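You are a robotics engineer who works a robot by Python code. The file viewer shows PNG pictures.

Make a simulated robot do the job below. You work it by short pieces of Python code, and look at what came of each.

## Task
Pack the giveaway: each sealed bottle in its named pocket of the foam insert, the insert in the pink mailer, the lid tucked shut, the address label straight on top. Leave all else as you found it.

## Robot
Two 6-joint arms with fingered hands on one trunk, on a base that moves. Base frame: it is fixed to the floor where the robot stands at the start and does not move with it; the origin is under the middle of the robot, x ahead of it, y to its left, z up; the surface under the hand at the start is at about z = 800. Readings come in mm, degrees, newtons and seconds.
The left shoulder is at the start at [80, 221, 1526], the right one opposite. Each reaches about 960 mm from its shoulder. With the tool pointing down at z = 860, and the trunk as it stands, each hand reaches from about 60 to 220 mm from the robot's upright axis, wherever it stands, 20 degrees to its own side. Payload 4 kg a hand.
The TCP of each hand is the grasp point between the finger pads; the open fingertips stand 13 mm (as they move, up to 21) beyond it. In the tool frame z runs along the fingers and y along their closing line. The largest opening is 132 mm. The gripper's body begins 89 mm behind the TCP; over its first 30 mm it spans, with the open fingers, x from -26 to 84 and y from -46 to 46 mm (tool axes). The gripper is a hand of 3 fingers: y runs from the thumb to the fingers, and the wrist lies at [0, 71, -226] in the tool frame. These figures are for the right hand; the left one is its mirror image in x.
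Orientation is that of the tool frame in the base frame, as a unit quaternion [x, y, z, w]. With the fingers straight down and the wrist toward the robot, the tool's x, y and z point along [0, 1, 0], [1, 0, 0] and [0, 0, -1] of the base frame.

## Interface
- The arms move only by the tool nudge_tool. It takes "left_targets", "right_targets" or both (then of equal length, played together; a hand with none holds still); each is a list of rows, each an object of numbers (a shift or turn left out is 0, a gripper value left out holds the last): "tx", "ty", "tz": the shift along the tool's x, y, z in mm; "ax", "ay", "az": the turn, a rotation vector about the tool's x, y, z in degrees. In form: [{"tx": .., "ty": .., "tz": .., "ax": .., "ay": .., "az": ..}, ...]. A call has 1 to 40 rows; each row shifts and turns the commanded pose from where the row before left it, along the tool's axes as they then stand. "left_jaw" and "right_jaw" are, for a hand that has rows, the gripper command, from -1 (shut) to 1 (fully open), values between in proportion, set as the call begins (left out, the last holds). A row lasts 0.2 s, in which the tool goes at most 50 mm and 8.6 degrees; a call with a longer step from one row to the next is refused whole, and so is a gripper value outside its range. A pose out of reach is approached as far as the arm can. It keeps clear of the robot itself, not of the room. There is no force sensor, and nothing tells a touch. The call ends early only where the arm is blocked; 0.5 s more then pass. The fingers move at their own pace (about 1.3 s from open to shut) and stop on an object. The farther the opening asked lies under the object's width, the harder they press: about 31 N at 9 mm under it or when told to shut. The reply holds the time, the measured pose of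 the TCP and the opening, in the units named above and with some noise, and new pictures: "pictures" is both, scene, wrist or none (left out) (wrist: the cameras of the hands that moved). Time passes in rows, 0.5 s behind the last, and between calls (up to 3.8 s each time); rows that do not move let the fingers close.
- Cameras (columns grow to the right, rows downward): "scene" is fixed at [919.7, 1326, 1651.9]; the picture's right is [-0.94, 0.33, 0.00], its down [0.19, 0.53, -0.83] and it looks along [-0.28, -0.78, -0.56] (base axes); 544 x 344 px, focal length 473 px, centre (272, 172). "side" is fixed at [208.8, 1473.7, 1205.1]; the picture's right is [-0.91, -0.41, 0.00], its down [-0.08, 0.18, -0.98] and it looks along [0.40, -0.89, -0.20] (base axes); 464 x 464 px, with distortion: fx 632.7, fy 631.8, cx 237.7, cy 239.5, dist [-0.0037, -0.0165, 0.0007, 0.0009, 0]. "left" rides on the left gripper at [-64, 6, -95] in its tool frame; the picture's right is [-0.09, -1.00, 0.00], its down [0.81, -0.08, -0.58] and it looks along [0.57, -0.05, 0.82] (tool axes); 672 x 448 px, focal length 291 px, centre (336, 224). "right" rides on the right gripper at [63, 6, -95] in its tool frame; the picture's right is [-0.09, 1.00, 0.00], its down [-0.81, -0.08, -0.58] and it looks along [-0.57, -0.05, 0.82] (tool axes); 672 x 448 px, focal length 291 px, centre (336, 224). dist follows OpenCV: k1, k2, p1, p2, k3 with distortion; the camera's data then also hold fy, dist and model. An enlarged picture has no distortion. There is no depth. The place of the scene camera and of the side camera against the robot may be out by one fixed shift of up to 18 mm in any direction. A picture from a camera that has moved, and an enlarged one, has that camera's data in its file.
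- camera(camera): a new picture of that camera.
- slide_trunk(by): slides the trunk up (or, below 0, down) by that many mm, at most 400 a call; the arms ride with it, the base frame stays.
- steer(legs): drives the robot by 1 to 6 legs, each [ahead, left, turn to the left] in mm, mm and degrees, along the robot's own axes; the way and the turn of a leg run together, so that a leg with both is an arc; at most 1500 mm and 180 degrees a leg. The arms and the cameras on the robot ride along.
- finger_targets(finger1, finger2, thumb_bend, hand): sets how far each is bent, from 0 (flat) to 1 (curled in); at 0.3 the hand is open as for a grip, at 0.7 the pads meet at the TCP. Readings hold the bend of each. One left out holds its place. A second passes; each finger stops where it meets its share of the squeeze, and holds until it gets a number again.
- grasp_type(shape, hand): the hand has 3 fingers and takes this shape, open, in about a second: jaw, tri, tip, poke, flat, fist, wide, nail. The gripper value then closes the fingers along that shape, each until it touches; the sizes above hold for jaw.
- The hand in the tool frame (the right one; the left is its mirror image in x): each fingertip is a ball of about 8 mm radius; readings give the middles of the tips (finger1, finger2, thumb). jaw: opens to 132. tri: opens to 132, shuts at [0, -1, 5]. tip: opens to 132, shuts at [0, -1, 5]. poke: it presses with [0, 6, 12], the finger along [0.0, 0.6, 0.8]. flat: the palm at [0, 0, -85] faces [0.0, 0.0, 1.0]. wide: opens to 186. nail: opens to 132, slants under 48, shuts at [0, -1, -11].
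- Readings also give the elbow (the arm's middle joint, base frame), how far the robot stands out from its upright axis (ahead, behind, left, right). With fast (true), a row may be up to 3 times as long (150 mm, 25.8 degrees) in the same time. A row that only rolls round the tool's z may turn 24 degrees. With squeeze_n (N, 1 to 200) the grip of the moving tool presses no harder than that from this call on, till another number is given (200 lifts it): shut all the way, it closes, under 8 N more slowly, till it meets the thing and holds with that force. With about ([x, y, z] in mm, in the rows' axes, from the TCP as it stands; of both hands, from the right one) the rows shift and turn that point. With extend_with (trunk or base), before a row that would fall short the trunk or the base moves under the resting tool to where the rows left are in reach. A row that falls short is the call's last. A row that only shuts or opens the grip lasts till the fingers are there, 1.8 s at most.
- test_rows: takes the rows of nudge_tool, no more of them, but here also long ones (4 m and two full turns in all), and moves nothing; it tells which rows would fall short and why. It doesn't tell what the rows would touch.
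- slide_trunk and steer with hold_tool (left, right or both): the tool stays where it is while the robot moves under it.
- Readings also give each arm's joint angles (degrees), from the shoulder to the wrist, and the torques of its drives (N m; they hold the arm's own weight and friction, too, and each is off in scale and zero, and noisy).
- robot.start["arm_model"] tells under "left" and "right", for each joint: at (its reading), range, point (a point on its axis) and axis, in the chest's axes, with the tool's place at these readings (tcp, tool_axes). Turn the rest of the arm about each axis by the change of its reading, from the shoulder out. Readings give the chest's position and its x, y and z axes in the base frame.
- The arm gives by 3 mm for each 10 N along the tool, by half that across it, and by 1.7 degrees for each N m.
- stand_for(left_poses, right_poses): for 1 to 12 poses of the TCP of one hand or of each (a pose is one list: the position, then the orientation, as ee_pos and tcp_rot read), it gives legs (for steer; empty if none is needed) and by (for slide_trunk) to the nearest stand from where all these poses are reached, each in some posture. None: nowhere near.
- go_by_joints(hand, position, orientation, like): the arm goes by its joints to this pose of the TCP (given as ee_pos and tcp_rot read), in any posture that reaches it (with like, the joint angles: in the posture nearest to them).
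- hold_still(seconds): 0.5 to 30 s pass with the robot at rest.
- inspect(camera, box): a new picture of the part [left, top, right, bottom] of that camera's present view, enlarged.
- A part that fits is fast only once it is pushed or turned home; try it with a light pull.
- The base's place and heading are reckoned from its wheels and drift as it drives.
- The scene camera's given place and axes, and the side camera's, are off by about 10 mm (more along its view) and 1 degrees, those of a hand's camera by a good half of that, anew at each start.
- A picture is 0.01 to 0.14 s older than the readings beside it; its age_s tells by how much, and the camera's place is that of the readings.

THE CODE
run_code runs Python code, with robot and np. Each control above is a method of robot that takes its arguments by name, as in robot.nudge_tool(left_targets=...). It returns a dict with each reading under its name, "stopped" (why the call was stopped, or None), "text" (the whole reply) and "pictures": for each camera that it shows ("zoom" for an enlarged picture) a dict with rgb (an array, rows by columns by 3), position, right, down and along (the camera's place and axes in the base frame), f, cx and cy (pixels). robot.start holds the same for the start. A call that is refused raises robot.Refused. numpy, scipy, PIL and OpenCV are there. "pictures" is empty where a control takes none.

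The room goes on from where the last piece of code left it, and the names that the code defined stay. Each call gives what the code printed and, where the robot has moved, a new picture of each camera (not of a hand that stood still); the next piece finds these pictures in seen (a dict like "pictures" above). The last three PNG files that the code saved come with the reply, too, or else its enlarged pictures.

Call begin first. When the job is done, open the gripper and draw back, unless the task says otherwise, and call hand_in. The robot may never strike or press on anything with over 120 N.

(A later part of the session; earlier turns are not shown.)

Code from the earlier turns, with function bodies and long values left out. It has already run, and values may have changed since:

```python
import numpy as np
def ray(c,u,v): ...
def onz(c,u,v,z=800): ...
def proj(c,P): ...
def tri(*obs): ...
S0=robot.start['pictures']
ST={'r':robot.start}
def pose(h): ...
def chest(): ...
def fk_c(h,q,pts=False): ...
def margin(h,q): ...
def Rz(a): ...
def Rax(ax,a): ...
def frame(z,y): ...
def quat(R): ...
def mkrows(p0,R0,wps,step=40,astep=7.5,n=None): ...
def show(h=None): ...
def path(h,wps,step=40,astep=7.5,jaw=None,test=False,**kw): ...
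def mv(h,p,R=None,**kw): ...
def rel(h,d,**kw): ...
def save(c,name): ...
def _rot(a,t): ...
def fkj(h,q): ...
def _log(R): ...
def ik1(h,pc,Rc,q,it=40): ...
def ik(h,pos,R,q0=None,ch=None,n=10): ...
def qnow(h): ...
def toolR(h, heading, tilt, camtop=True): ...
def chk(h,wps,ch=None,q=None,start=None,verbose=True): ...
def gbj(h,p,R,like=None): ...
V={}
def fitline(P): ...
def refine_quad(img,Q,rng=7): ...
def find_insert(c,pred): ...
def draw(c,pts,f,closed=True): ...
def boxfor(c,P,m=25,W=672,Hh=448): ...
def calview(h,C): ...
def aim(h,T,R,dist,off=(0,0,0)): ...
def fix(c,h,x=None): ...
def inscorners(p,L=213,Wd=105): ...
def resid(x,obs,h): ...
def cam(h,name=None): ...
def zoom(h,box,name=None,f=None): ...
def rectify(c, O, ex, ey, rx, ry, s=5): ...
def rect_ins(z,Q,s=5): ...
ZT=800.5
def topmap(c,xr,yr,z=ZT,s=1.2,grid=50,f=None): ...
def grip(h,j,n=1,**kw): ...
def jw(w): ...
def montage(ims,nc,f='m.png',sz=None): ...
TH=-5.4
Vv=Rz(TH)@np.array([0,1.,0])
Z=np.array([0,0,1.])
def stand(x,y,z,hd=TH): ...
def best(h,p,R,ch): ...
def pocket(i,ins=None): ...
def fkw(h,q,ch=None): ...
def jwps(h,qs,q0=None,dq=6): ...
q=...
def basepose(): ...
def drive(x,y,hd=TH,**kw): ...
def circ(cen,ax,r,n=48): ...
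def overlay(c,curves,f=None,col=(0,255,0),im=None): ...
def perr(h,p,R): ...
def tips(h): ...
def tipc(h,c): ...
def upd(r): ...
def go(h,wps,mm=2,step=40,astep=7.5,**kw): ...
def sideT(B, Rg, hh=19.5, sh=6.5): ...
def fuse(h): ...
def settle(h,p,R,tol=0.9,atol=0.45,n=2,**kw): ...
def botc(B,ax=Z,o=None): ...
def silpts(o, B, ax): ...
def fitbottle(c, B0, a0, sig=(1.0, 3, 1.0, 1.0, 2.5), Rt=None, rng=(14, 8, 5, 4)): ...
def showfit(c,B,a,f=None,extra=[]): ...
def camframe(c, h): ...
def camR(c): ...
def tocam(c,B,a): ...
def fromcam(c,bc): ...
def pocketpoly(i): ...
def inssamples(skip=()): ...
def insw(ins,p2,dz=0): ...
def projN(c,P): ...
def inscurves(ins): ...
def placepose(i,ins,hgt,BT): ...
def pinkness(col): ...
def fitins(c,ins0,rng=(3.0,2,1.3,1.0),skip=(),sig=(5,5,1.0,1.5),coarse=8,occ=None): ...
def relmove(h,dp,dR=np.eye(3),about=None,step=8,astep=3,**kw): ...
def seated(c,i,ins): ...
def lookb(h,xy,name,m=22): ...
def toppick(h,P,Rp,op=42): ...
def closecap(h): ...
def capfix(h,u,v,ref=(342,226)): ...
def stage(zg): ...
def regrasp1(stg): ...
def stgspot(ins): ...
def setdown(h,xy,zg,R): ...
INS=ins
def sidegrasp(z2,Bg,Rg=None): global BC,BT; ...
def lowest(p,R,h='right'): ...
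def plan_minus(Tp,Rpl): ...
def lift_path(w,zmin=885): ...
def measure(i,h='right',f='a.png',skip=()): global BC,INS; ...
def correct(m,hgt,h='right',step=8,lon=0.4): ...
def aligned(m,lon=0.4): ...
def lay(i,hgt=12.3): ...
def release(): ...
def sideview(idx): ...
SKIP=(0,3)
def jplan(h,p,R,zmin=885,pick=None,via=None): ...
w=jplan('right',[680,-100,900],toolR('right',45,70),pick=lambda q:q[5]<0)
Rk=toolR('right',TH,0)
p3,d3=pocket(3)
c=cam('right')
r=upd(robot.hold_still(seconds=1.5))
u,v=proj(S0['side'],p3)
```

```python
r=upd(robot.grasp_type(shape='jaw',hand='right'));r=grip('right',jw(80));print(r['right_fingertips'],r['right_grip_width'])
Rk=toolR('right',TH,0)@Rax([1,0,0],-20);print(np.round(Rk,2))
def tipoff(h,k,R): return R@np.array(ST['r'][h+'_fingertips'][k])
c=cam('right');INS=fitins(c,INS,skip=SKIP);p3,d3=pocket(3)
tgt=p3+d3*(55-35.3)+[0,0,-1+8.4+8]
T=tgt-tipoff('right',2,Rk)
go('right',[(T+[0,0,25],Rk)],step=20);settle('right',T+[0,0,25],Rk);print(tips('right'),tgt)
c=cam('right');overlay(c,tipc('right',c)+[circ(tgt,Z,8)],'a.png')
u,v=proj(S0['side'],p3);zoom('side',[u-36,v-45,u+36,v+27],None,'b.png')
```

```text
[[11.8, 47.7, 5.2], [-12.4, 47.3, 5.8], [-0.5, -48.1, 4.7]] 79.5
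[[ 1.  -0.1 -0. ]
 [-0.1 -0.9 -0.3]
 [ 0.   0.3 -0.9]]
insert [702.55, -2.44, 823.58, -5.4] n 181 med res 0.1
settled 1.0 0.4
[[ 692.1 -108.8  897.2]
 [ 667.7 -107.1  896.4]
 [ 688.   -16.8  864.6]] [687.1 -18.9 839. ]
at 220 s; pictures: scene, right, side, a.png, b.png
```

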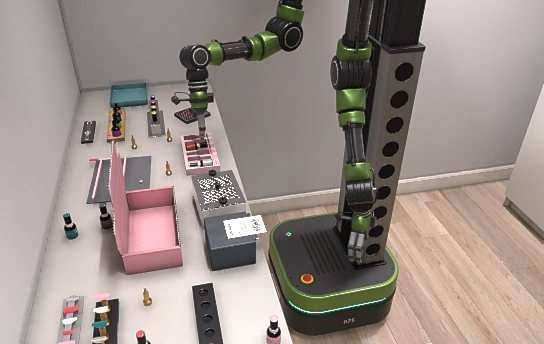

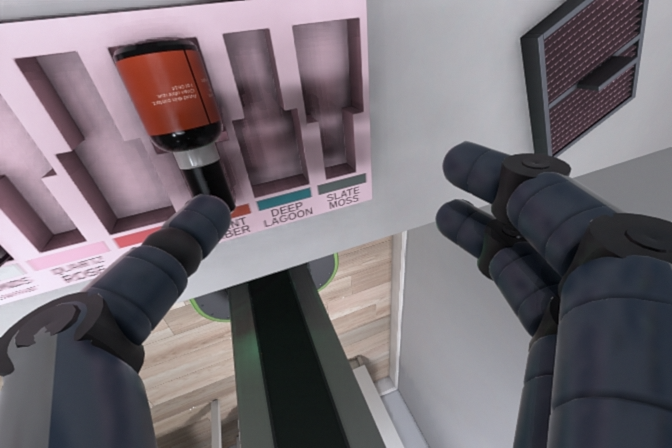

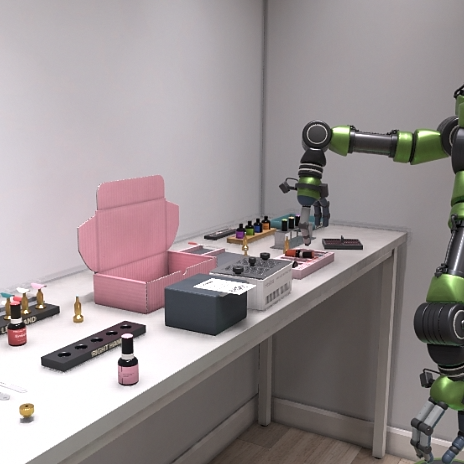

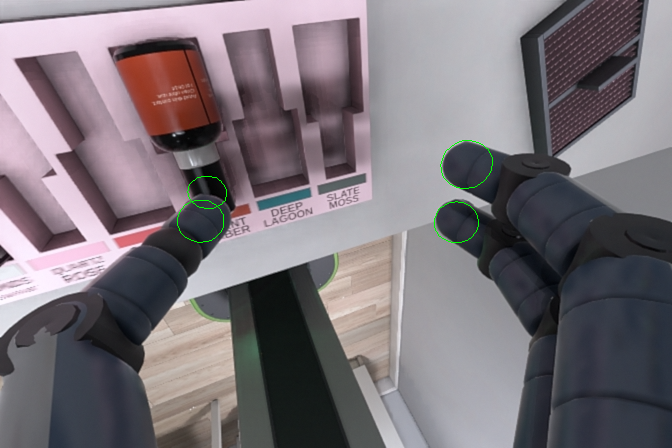

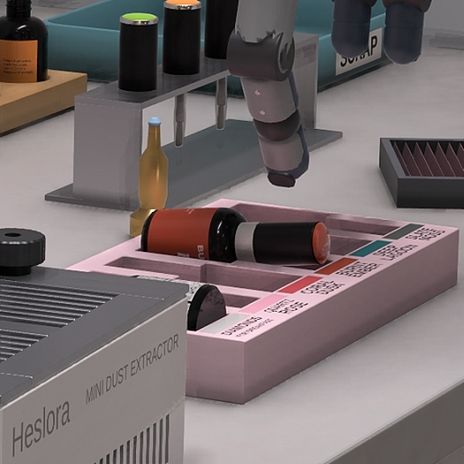

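```python
ims=[]
for dz in (-17,-4,-3):
    relmove('right',np.array([0,0,float(dz)]),step=3);fuse('right');print(tips('right')[2],ST['r']['right_fingertips'][2],ST['r']['right_joint torques'])
    ims.append(zoom('side',[u-30,v-35,u+30,v+25]))
montage(ims,3,'b.png')
```

```text
[688.2 -15.4 849.2] [0.0, -49.1, 3.9] [-1.05, 12.27, 0.6, 7.46, 0.15, 0.35, 0.11]
[687.6 -15.1 846. ] [-0.3, -49.8, 3.8] [0.25, 9.65, -0.81, 8.22, -0.11, 0.16, 0.34]
[688.5 -14.7 845. ] [0.1, -48.6, 4.2] [0.83, 9.56, 0.26, 5.15, -0.89, 0.1, 0.19]
at 223 s; pictures: scene, right, side, b.png
```

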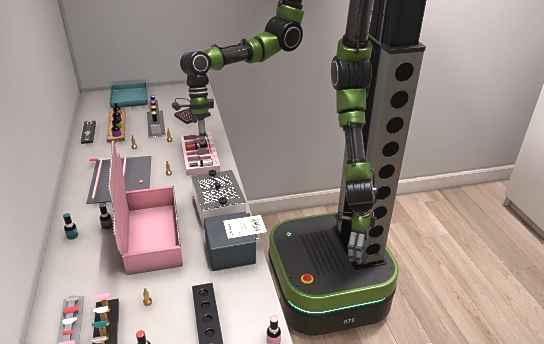

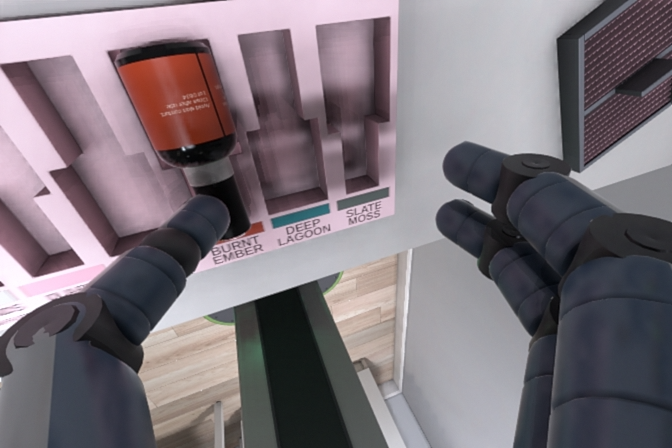

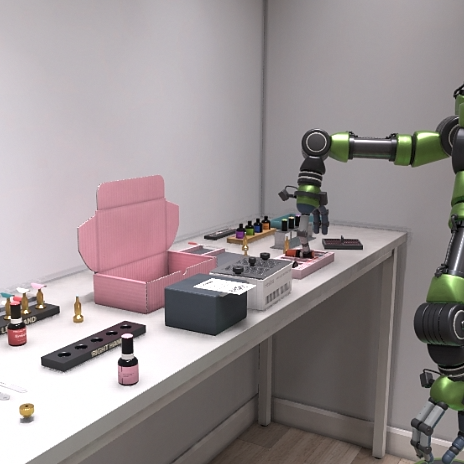

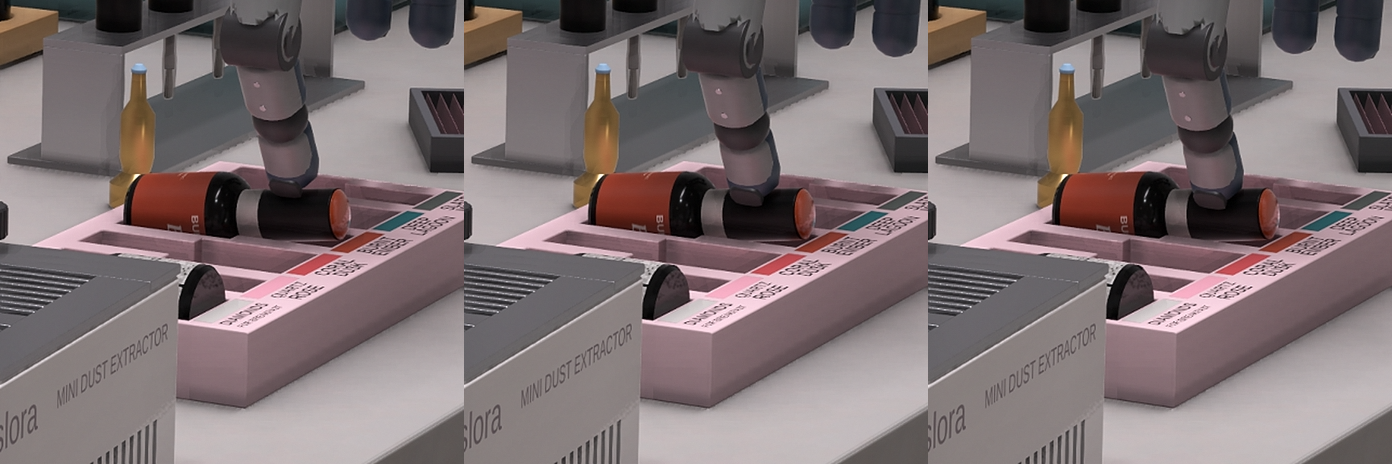

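```python
relmove('right',np.array([0,0,45.]),step=10,jaw=1)
ims=[];OBS=[]
for R,tg,ds in [(toolR('right',TH,35),p3-d3*30,150),(toolR('right',TH,35),p3+d3*30,150)]:
    T=aim('right',tg,R,ds+15);print(T,lowest(T,R))
    go('right',[(T,R)],step=25);upd(robot.hold_still(seconds=0.5));c=cam('right');ins=fitins(c,INS,skip=SKIP);p,d=pocket(3,ins)
    z=zoom('right',boxfor(c,[p-d*42,p+d*42],3));OBS.append((z,ins));ims.append(overlay(z,inscurves(ins)[4:5]))
montage(ims,2,'a.png')
```

```text
[738.7 -26.  874.4] [726.5  10.3 847.7]
insert [702.46, -2.29, 823.37, -5.39] n 199 med res 0.11
[678.9 -20.3 874.4] [666.8  16.  847.7]
insert [703.6, -2.17, 824.11, -5.42] n 211 med res 0.1
at 229 s; pictures: scene, right, side, a.png
```

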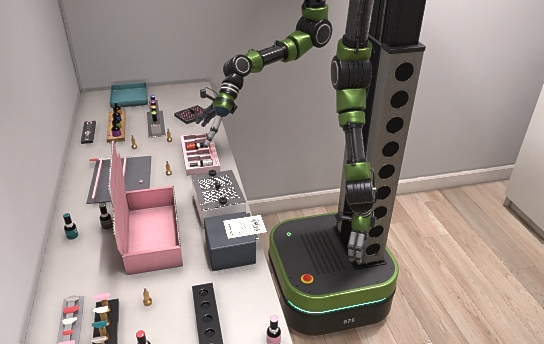

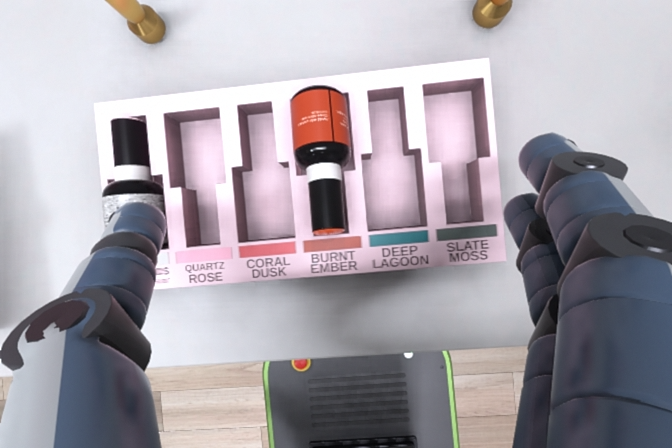

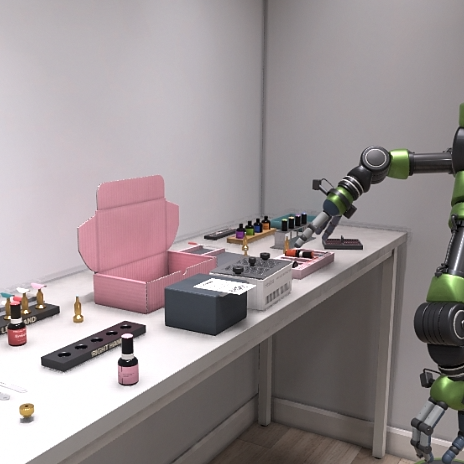

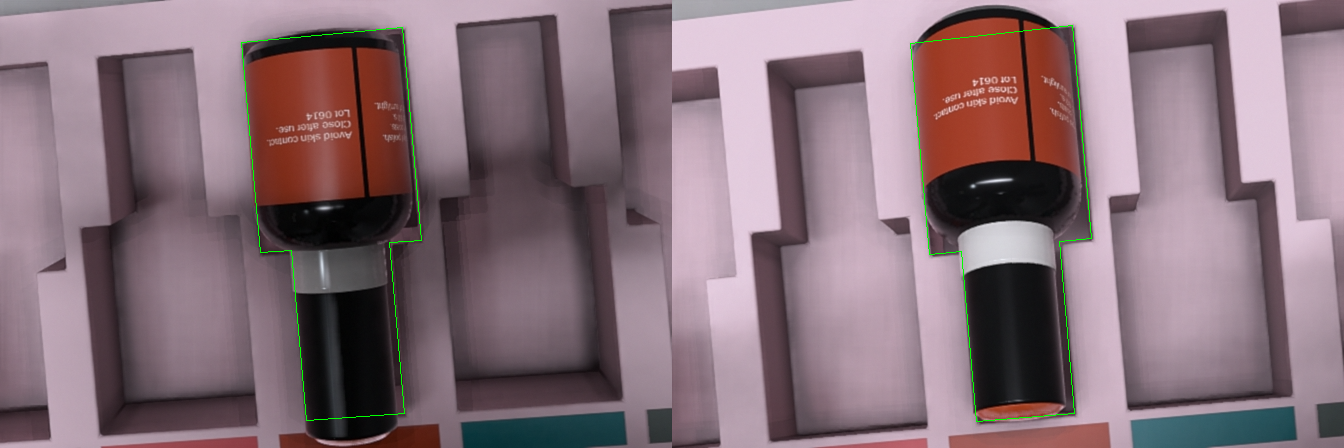

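```python
def incam(z,ins):
    o=dict(z);R=Rz(ins[3]).T;o['position']=R@(z['position']-ins[:3])
    for k in ('right','down','along'):o[k]=R@z[k]
    return o
ca,cb_=incam(*OBS[0]),incam(*OBS[1]);print(ca['position'],cb_['position'])
for n,a,b in [('band/cap',(342,293),(338,263)),('label top',(333,197),(330,162)),('label bottom',(322,47),(320,18)),('cap end',(352,440),(347,402))]:
    print(n,*tri((ca,*a),(cb_,*b)))
```

```text
[ 32.7 -27.8 155. ] [-25.9 -29.  154.5]
band/cap [ -3.5 -18.4  14.1] [0.2 0.2]
label top [ 13.7 -18.6  15.9] [0.3 0.3]
label bottom [ 39.9 -18.8  13.1] [0.3 0.3]
cap end [-27.8 -18.1  17.6] [0.1 0.1]
at 229 s; pictures: none, as the robot has not moved
```

```python
r=grip('right',jw(80));c=cam('right');INS=fitins(c,INS,skip=SKIP);p3,d3=pocket(3)
tgt=p3+d3*(52-35.3)+[0,0,-1+8.4+8]+Vv*0.5
T=tgt-tipoff('right',2,Rk)
go('right',[(T+[0,0,50],Rk),(T+[0,0,14],Rk)],step=20);settle('right',T+[0,0,14],Rk,tol=.7);print(tips('right')[2],tgt)
ims=[]
for dz in (-8,-3,-3):
    relmove('right',np.array([0,0,float(dz)]),step=3);fuse('right');print(tips('right')[2],ST['r']['right_fingertips'][2],ST['r']['right_joint torques'])
    ims.append(zoom('side',[u-30,v-35,u+30,v+25]))
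montage(ims,3,'b.png')
```

```text
insert [703.55, -2.12, 824.06, -5.43] n 131 med res 0.1
settled 1.3 0.26
[692.5 -19.1 852.3] [691.1 -18.3 839.5]
[692.9 -19.6 849.2] [-0.2, -47.6, 3.9] [-0.61, 12.03, -0.59, 5.89, 0.04, 0.38, 0.27]
[693.  -19.3 848.5] [0.1, -47.2, 3.5] [-0.66, 8.98, 0.09, 4.1, -0.25, 0.5, 0.04]
[695.7 -16.9 845.5] [0.2, -48.9, 4.2] [-0.76, 6.64, -0.4, 0.5, -0.66, 0.0, 0.18]
at 237 s; pictures: scene, right, side, b.png
```

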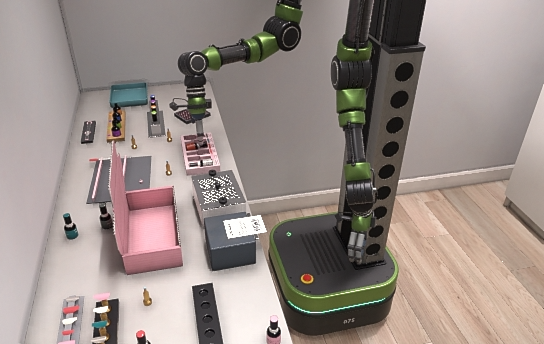

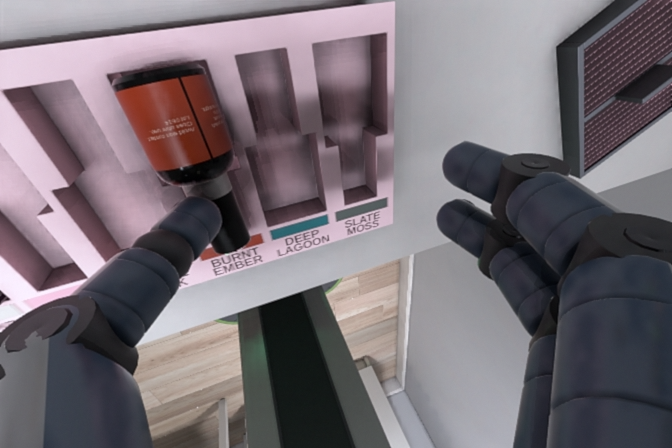

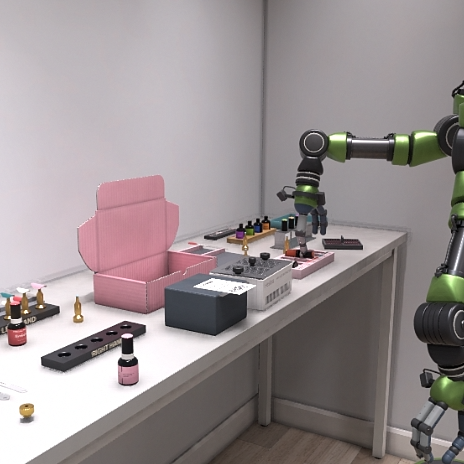

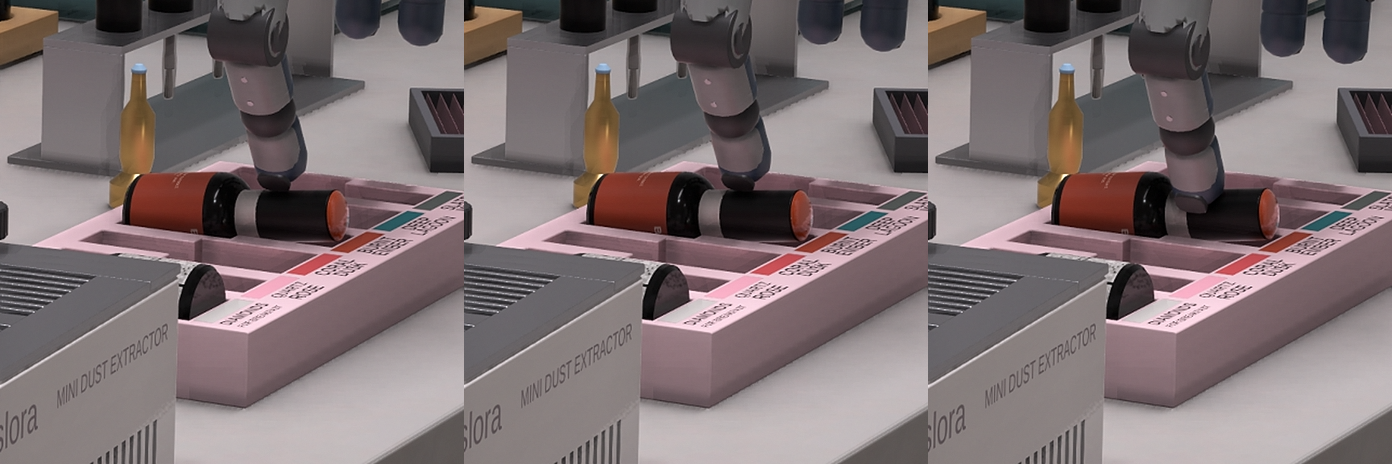

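```python
relmove('right',np.array([0,0,25.]),step=6);upd(robot.hold_still(seconds=0.5));fuse('right')
c=cam('right');INS=fitins(c,INS,skip=SKIP);p3,d3=pocket(3)
tgt=p3+d3*(37+12)+[0,0,14.5]+Vv*1.0
T=tgt-tipoff('right',2,Rk)
go('right',[(T+[0,0,15],Rk)],step=10);settle('right',T+[0,0,15],Rk,tol=.8);relmove('right',np.array([0,0,-15.]),step=4);fuse('right');print(tips('right')[2],tgt)
ims=[zoom('side',[u-30,v-35,u+30,v+25])]
for s_ in (3.5,2):
    relmove('right',-d3*s_,step=1.5);fuse('right');print(tips('right')[2])
    ims.append(zoom('side',[u-30,v-35,u+30,v+25]))
montage(ims,3,'b.png')
```

```text
insert [701.53, -2.25, 824.77, -5.34] n 151 med res 0.1
settled 0.6 0.51
[658.2 -12.9 839.7] [657.  -15.  839.3]
[660.5 -13.7 839.2]
[661.9 -14.3 840.1]
at 244 s; pictures: scene, right, side, b.png
```

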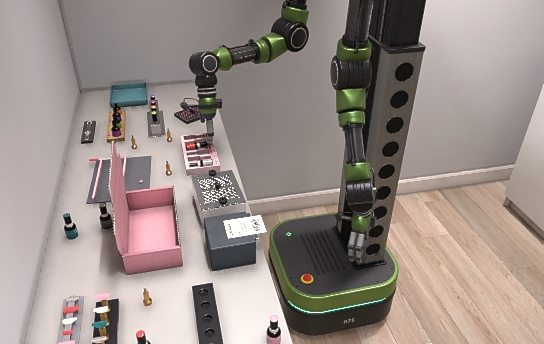

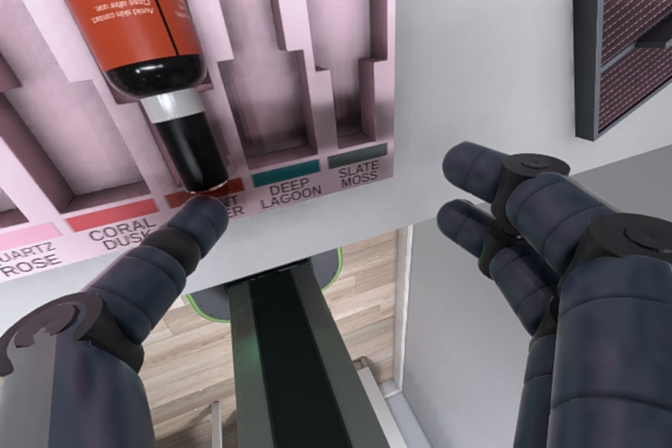

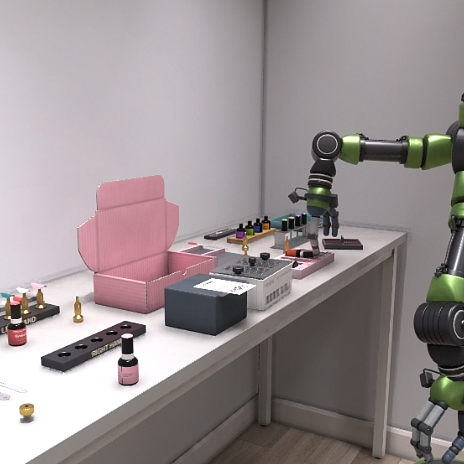

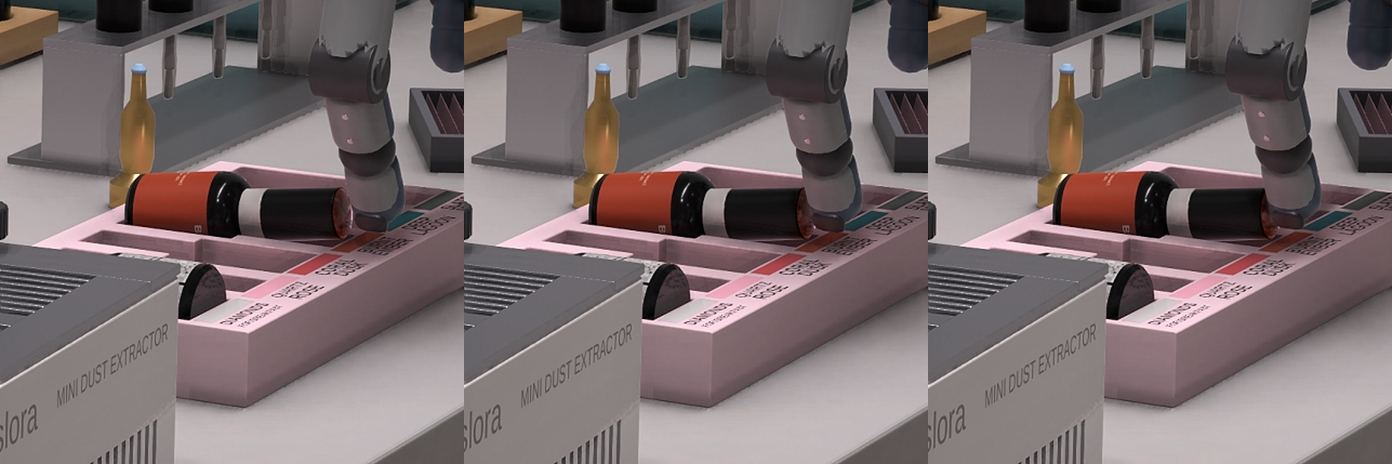

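```python
ims=[]
for s_ in (1.5,1.5,1.5):
    relmove('right',-d3*s_,step=1.5);fuse('right');print(tips('right')[2])
    ims.append(zoom('side',[u-30,v-35,u+30,v+25]))
montage(ims,3,'b.png')
```

```text
[664.4 -14.2 838.8]
[666.1 -14.1 840. ]
[666.6 -14.7 839.7]
at 246 s; pictures: scene, right, side, b.png
```

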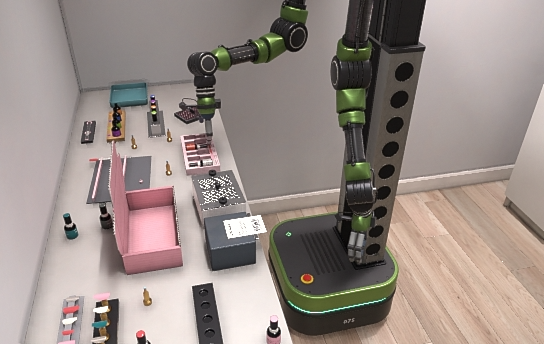

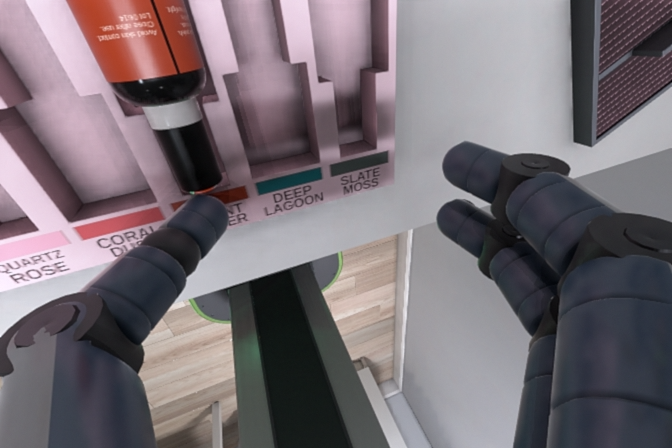

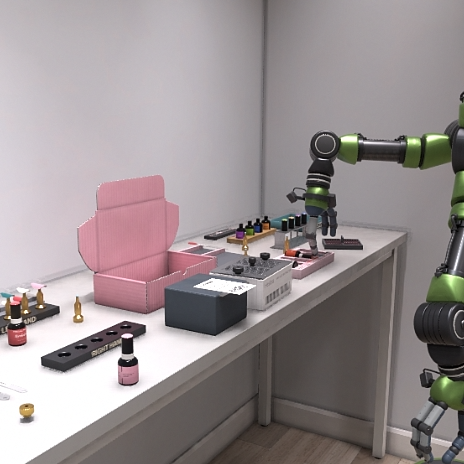

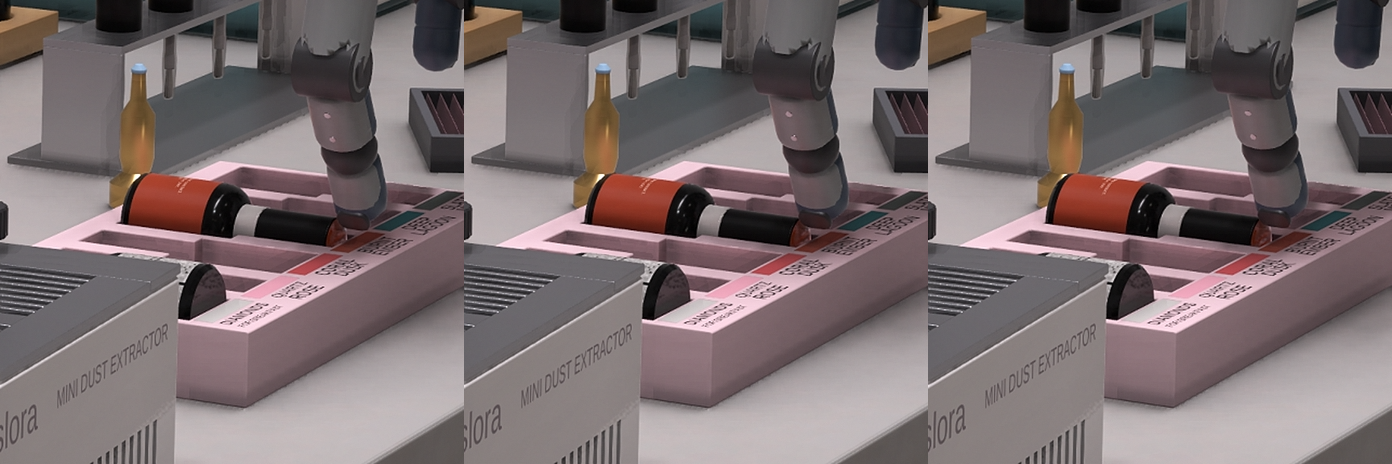

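```python
relmove('right',d3*3+[0,0,10],step=4);relmove('right',np.array([0,0,50.]),step=15,jaw=1)
go('right',[([690,-60,915],toolR('right',15,35)),([680,-90,900],toolR('right',40,65))]);sideview([3])
cp,cR=chest()
for qp in ([100,-12,0,50,-20,-55,-20],[105,-10,0,50,-20,-55,0]):
    p,R,P,A=fkj('left',np.array(qp,float));print(p,P[2:])
for x,y,z in [(450,430,1490),(470,430,1490),(470,480,1490)]:
    ch=stand(x,y,z);print('STAND',x,y,z)
    for n,p,R in (('slate',[1013,270,863],toolR('right',TH,-10)),('teal',[1105,283,863],toolR('right',TH+180,-8)),('teal hi',[1095,283,940],toolR('right',TH+180,-8)),('teal lane',[1070,50,940],toolR('right',TH+180,-8))):
        print(' ',n,best('right',p,R,ch))
```

```text
insert [703.02, -3.76, 823.86, -5.39] n 156 med res 0.11
[  36.1  370.1 -902.1] [[  83.4  178.6 -374. ]
 [  77.3  215.7 -483.5]
 [  53.   356.9 -666.6]
 [  37.   336.1 -731.5]]
[ -15.7  401.7 -890.9] [[  83.5  192.  -375.1]
 [  73.2  232.1 -483.3]
 [  35.1  376.7 -661.4]
 [  20.3  356.8 -726.8]]
STAND 450 430 1490
  slate [(27, [-5, 27, 0, 54, 41, -88, 94]), (25, [-5, 27, 0, 54, -139, 88, -86])]
  teal [(22, [-20, 44, 0, 24, 140, 81, 125]), (22, [-20, 44, 0, 24, -40, -81, -55])]
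  teal hi [(18, [-21, 34, 0, 56, 140, 97, 111]), (18, [-21, 34, 0, 56, -40, -97, -69])]
  teal lane [(29, [3, 26, 0, 69, -40, -86, -91]), (24, [3, 26, 0, 69, 140, 86, 89])]
STAND 470 430 1490
  slate [(25, [-5, 23, 0, 61, 41, -90, 96]), (25, [-5, 23, 0, 61, -139, 90, -84])]
  teal [(29, [-21, 36, 0, 39, -40, -86, -60]), (24, [-21, 36, 0, 39, 140, 86, 120])]
  teal hi [(15, [-21, 30, 0, 63, 140, 100, 109]), (15, [-21, 30, 0, 63, -40, -100, -71])]
  teal lane [(28, [3, 22, 0, 75, -40, -87, -92]), (24, [3, 22, 0, 75, 140, 87, 88])]
STAND 470 480 1490
  slate [(22, [1, 23, 0, 60, 40, -93, 92]), (22, [1, 23, 0, 60, -140, 93, -88])]
  teal [(30, [-16, 33, 0, 45, -41, -85, -65]), (25, [-16, 33, 0, 45, 139, 85, 115])]
  teal hi [(17, [-16, 28, 0, 67, 139, 98, 105]), (17, [-16, 28, 0, 67, -41, -98, -75])]
  teal lane [(32, [9, 24, 0, 72, -39, -83, -96]), (23, [9, 24, 0, 72, 141, 83, 84])]
at 252 s; pictures: scene, right, side, a.png
```

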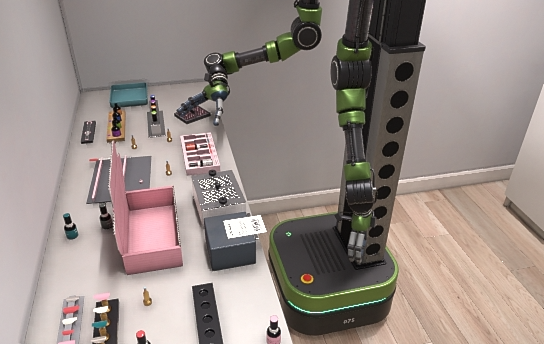

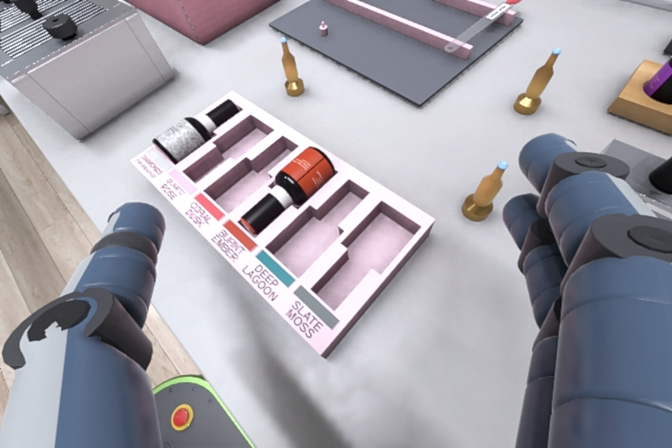

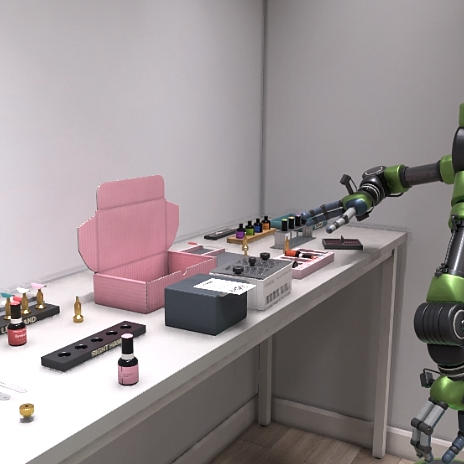

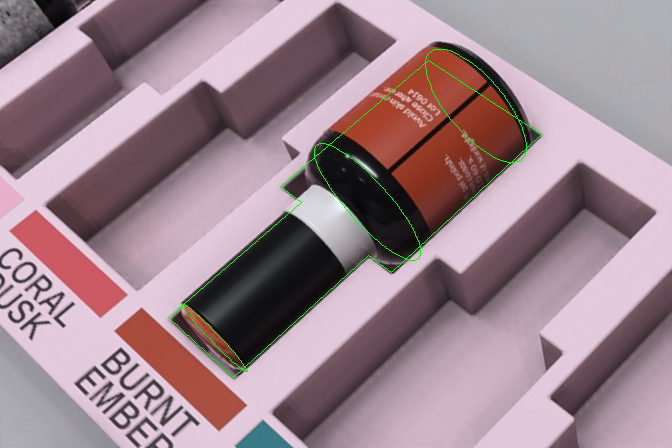

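```python
w=jwps('left',[[102,-11,0,50,-20,-55,-5]]);go('left',w);show('left')
def carrypose(dx=400,dy=-370,z=1000):
    b=basepose();return np.r_[b[:2],0]+Rz(b[2])@np.array([dx,dy,z])
w=jplan('right',carrypose(),toolR('right',TH,35),zmin=880);go('right',w,jaw=jw(60),astep=8);show('right')
drive(460,430);print(ST['r']['stands out']);show('right')
```

```text
left [230.7 428.  597.1] z [-0.083, 0.395, -0.915] y [0.291, 0.888, 0.357] w 32.4 q [102.9, -11.6, 0.0, 51.4, -20.0, -55.5, -6.2]
plan 8 [  48.5  -13.     0.   120.8   54.3 -111.7   48.3] 0.0 3.3 x range 553.0 677.0 y -365.0 -129.0
right [ 550.7 -365.1 1000.9] z [0.57, -0.053, -0.82] y [-0.092, -0.996, 0.0] w 59.6 q [49.5, -13.4, 0.0, 121.2, 54.5, -112.6, 47.6]
base [460.6, 430.9, -5.1]
[423.0, 290.0, 438.0, 503.0]
right [ 823.9   31.5 1001.1] z [0.571, -0.053, -0.82] y [-0.085, -0.996, 0.005] w 59.6 q [49.6, -13.4, 0.0, 121.2, 54.5, -112.7, 47.6]
at 260 s; pictures: scene, right, left, side
```

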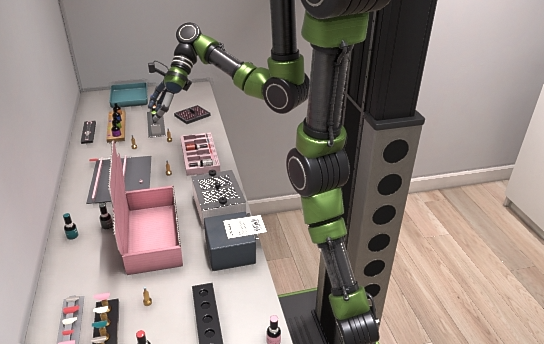

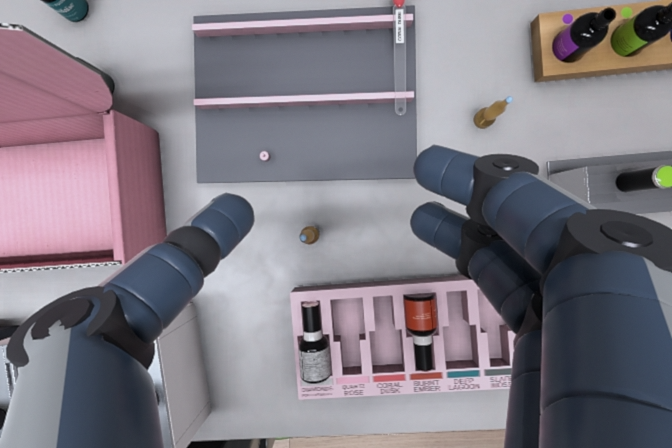

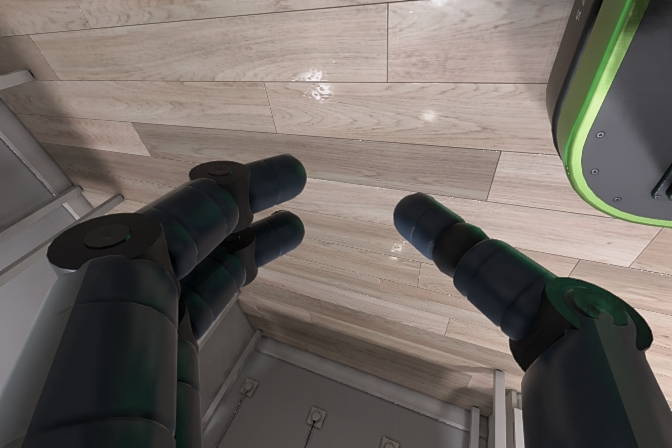

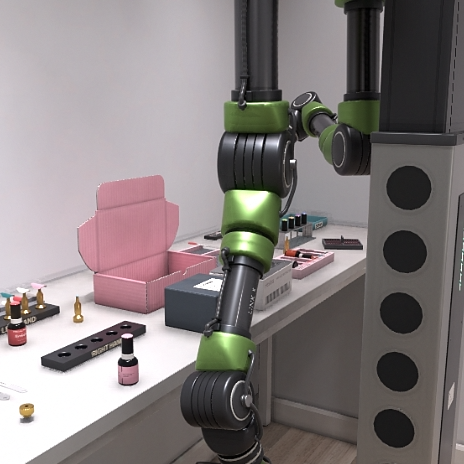

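```python
c=cam('right');ins=fitins(c,INS,skip=SKIP,coarse=16);print(ins-INS)
w=jplan('right',[1000,90,960],toolR('right',45,35),zmin=900,pick=lambda q:q[5]<0)
cp,cR=chest()
def armpts(h,q):
    cp,cR=chest();p,R,P,A=fkj(h,np.array(q,float));return np.array([cR@P[i]+cp for i in (2,3,4,5)])
q,_,_=chk('right',w,verbose=False);print(armpts('right',q))
go('right',w,astep=8,jaw=1);upd(robot.hold_still(seconds=0.5));c=cam('right','t1');show('right')
```

```text
insert [701.33, -6.09, 823.68, -5.36] n 187 med res 0.19
[-0.2 -3.8 -1.1 -0. ]
Traceback (most recent call last):
  File "code70", line 3, in <module>
    w=jplan('right',[1000,90,960],toolR('right',45,35),zmin=900,pick=lambda q:q[5]<0)
  File "code58", line 4, in jplan
    s=[q for q in s if margin(h,q)>3 and (pick is None or pick(q))];qe=min(s,key=lambda q:np.abs(q-q0).sum())
                                                                       ~~~^^^^^^^^^^^^^^^^^^^^^^^^^^^^^^^^^^^
ValueError: min() iterable argument is empty
at 260 s; pictures: none, as the robot has not moved
```

```python
for p,hd,tl in [([1000,90,950],20,30),([1020,90,930],30,30),([1020,100,930],30,20),([1030,100,930],10,10),([1040,100,930],180+TH,0),([1040,100,930],130,10),([1040,100,930],150,0),([1040,100,930],85,10)]:
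    print(p,hd,tl,best('right',p,toolR('right',hd,tl),chest()))
```

```text
[1000, 90, 950] 20 30 [(5, [24, 11, 0, 87, 49, -110, 43]), (5, [24, 11, 0, 87, -131, 110, -138])]
[1020, 90, 930] 30 30 [(3, [23, 18, 0, 75, 46, -112, 31]), (3, [23, 18, 0, 75, -134, 112, -149])]
[1020, 100, 930] 30 20 [(0, [19, 21, 0, 74, -139, 115, -140]), (0, [19, 20, 0, 74, 41, -115, 40])]
[1030, 100, 930] 10 10 [(8, [16, 21, 0, 74, 40, -107, 64]), (8, [16, 21, 0, 74, -140, 107, -116])]
[1040, 100, 930] 174.6 0 [(20, [-1, 23, 0, 72, 140, 95, 87]), (20, [-1, 23, 0, 72, -40, -95, -92])]
[1040, 100, 930] 130 10 []
[1040, 100, 930] 150 0 [(7, [0, 29, 0, 64, 142, 108, 108]), (7, [0, 29, 0, 64, -37, -108, -72])]
[1040, 100, 930] 85 10 []
at 260 s; pictures: none, as the robot has not moved
```

```python
go('right',[([950,50,970],toolR('right',TH,22)),([1015,110,935],toolR('right',TH,12))],jaw=jw(50),step=25);upd(robot.hold_still(seconds=0.5));fuse('right');c=cam('right','t1');show('right')
zoom('right',[0,0,270,250],'t1z','a.png')
```

```text
right [1013.9  107.9  933.1] z [0.206, -0.018, -0.978] y [-0.1, -0.995, -0.002] w 49.5 q [15.4, 13.4, 0.0, 86.3, 42.1, -97.8, 77.5]
at 263 s; pictures: scene, right, side, a.png
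```

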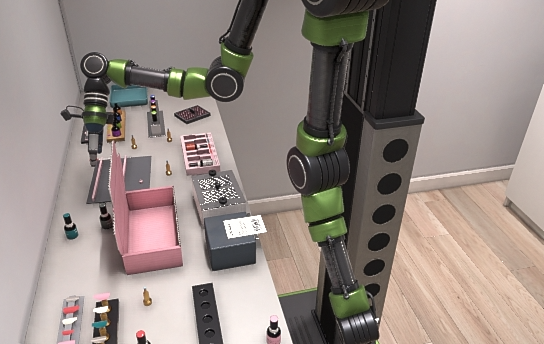

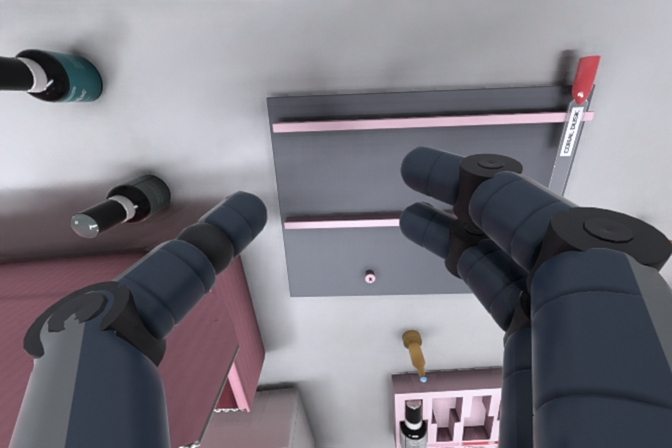

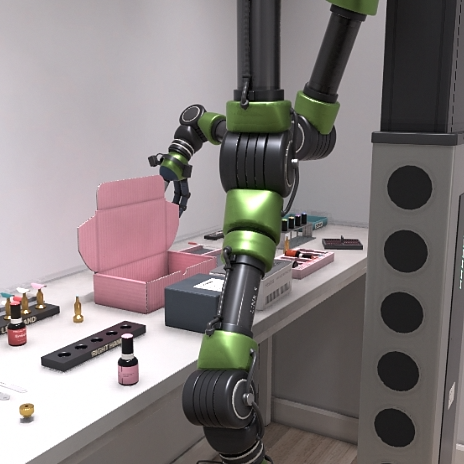

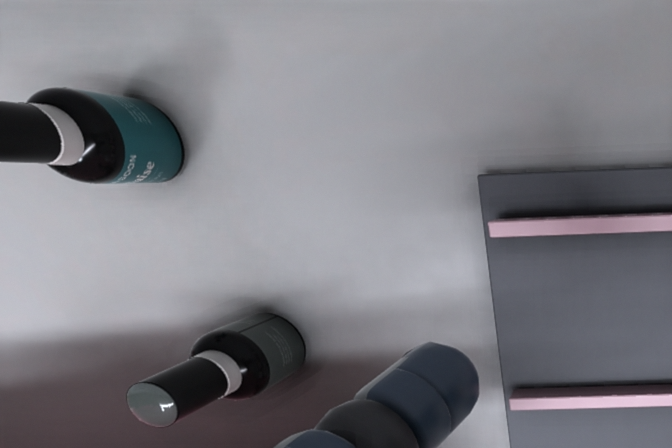

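```python
z=V['t1z'];c=V['t1']
Ps=onz(z,152,405,870.5);print('slate',Ps)
Bs,a_=fitbottle(z,np.r_[Ps[:2],ZT],Z,sig=(.5,3,3,.01,.01));print(Bs)
print('teal band',onz(z,52,133,846.5),'base edge',onz(z,184,147,801))
Bt,a_=fitbottle(z,np.r_[onz(z,45,133,846.5)[:2],ZT],Z,sig=(.3,4,4,.01,.01),rng=(20,14,8,5));print(Bt)
print('hinge',onz(c,0,263,862),onz(c,120,251,862),'wing',onz(c,238,347,918),onz(c,190,445,964))
im=showfit(z,Bs,Z);overlay(z,botc(Bt),'a.png',im=im)
Rp=toolR('right',TH,-10)
for T in ([Ps[0]+14,Ps[1],935],[Ps[0],Ps[1],863]):
    q=[q for q in ik('right',T,Rp) if q[5]<0][0];print(q,armpts('right',q))
```

```text
slate [1011.6  264.4  870.5]
fit [ 0.1 -0.   0.1  0.  -0. ]
[1011.6  264.5  800.6]
teal band [1098.5  270.5  846.5] base edge [1095.3  263.6  801. ]
fit [-0.   0.4  3.9 -0.   0. ]
[1099.6  276.6  800.5]
hinge [995.3 345.9 862. ] [988.4 259.6 862. ] wing [945.6 172.4 918. ] [945.5 175.5 964. ]
Traceback (most recent call last):
  File "code73", line 11, in <module>
    q=[q for q in ik('right',T,Rp) if q[5]<0][0];print(q,armpts('right',q))
                                                         ^^^^^^
NameError: name 'armpts' is not defined
at 263 s; pictures: a.png
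```

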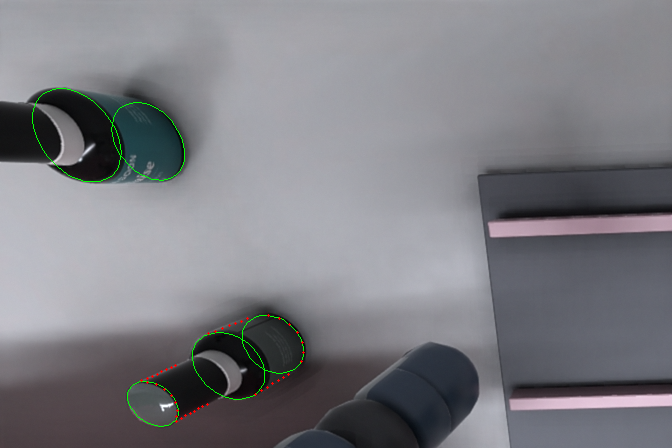

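```python
def armpts(h,q=None):
    q=qnow(h) if q is None else q
    cp,cR=chest();p,R,P,A=fkj(h,np.array(q,float));return np.array([cR@P[i]+cp for i in (2,3,4,5)])
def capT(B,R): return np.r_[B[:2],ZT+58]-5*R[:,2]-2.6*R[:,1]
Rp=toolR('right',TH,-10);T=capT(Bs,Rp)
for t in (T+[8,0,55],T):
    q=[q for q in ik('right',t,Rp) if q[5]<0][0];print(q,armpts('right',q).round().tolist())
go('right',[([1005,120,925],Rp),(T+[8,0,55],Rp)],jaw=jw(42),step=20,astep=5);upd(robot.hold_still(seconds=0.5));fuse('right');show('right')
z=lookb('right',Bs,'sl2');Bn,_=fitbottle(z,Bs,Z,sig=(.5,3,3,.01,.01),rng=(24,14,8,5));showfit(z,Bn,Z,'a.png');print(Bn)
zoom('scene',[40,40,220,260],None,'b.png')
```

```text
[ -4.   24.9   0.   67.1  40.8 -96.4 101.2] [[710.0, 198.0, 1166.0], [821.0, 197.0, 1132.0], [1053.0, 193.0, 1141.0], [1048.0, 239.0, 1088.0]]
[ -4.   25.    0.   57.6  40.6 -89.3  95. ] [[711.0, 198.0, 1167.0], [815.0, 197.0, 1115.0], [1045.0, 193.0, 1086.0], [1040.0, 238.0, 1033.0]]
right [1022.   268.   918.5] z [-0.171, 0.014, -0.985] y [-0.09, -0.996, 0.002] w 40.4 q [-3.8, 24.0, 0.0, 68.7, 41.0, -96.9, 101.2]
fit [ 0.   0.9 -0.5  0.   0. ]
[1012.   263.5  800.6]
at 267 s; pictures: scene, right, side, a.png, b.png
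```

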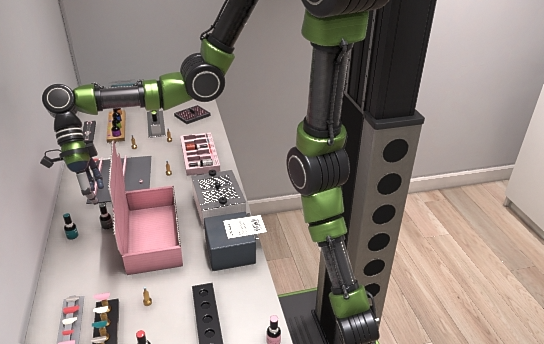

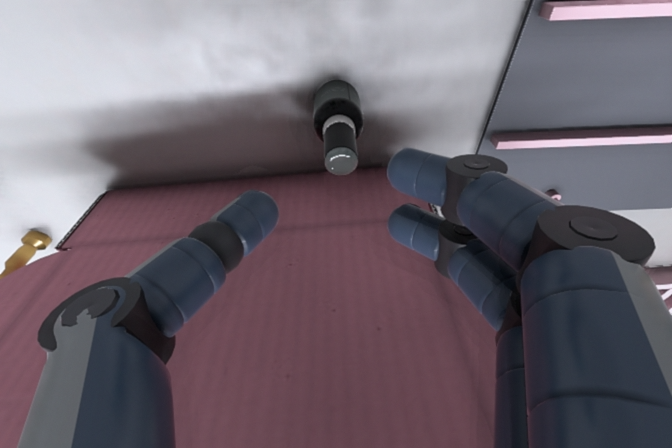

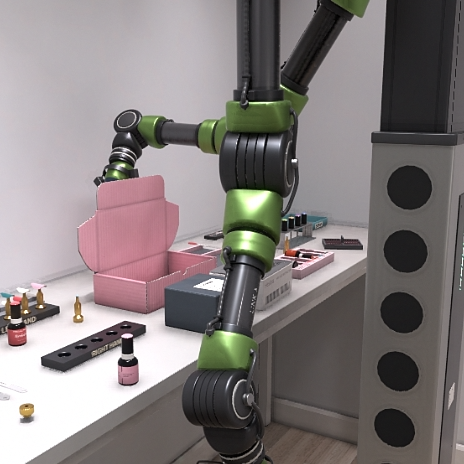

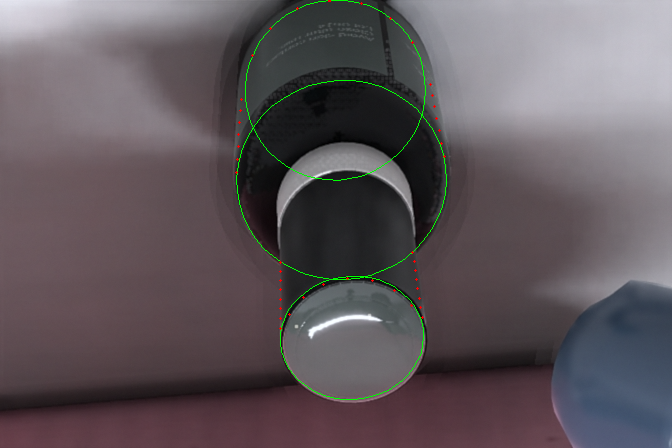

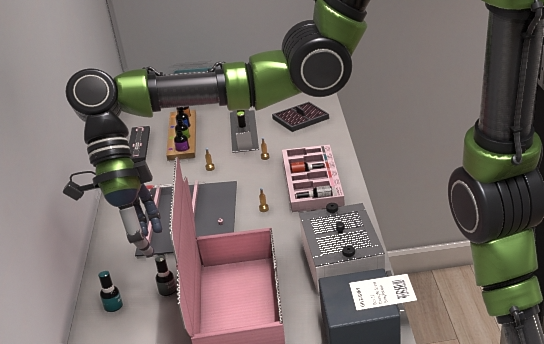

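```python
def todock(z,B,dz=0,h='right',step=8,**kw):
    p,R=camframe(z,h);d=capT(B,R)+[0,0,dz]-p;print('shift',d);relmove(h,d,step=step,**kw);upd(robot.hold_still(seconds=0.5));fuse(h)
    z=zoom(h,[230,90,450,270]);Bn,_=fitbottle(z,B,Z,sig=(.7,3,3,.01,.01),rng=(20,14,8,5));p,R=camframe(z,h);print('rest',capT(Bn,R)-p)
    return z,Bn
z,Bn=todock(z,Bn,15);z,Bn=todock(z,Bn,0,step=5);showfit(z,Bn,Z,'a.png',tipc('right',z));zoom('side',[60,90,240,270],None,'b.png')
```

```text
shift [ -9.1  -1.1 -39.4]
fit [0.2 0.9 0.9 0.  0. ]
rest [ -0.9   1.2 -16. ]
shift [ -0.9   1.2 -16. ]
fit [ 2.3  1.3 -1.   0.   0. ]
rest [ 1.8 -1.2 -1. ]
at 271 s; pictures: scene, right, side, a.png, b.png
```

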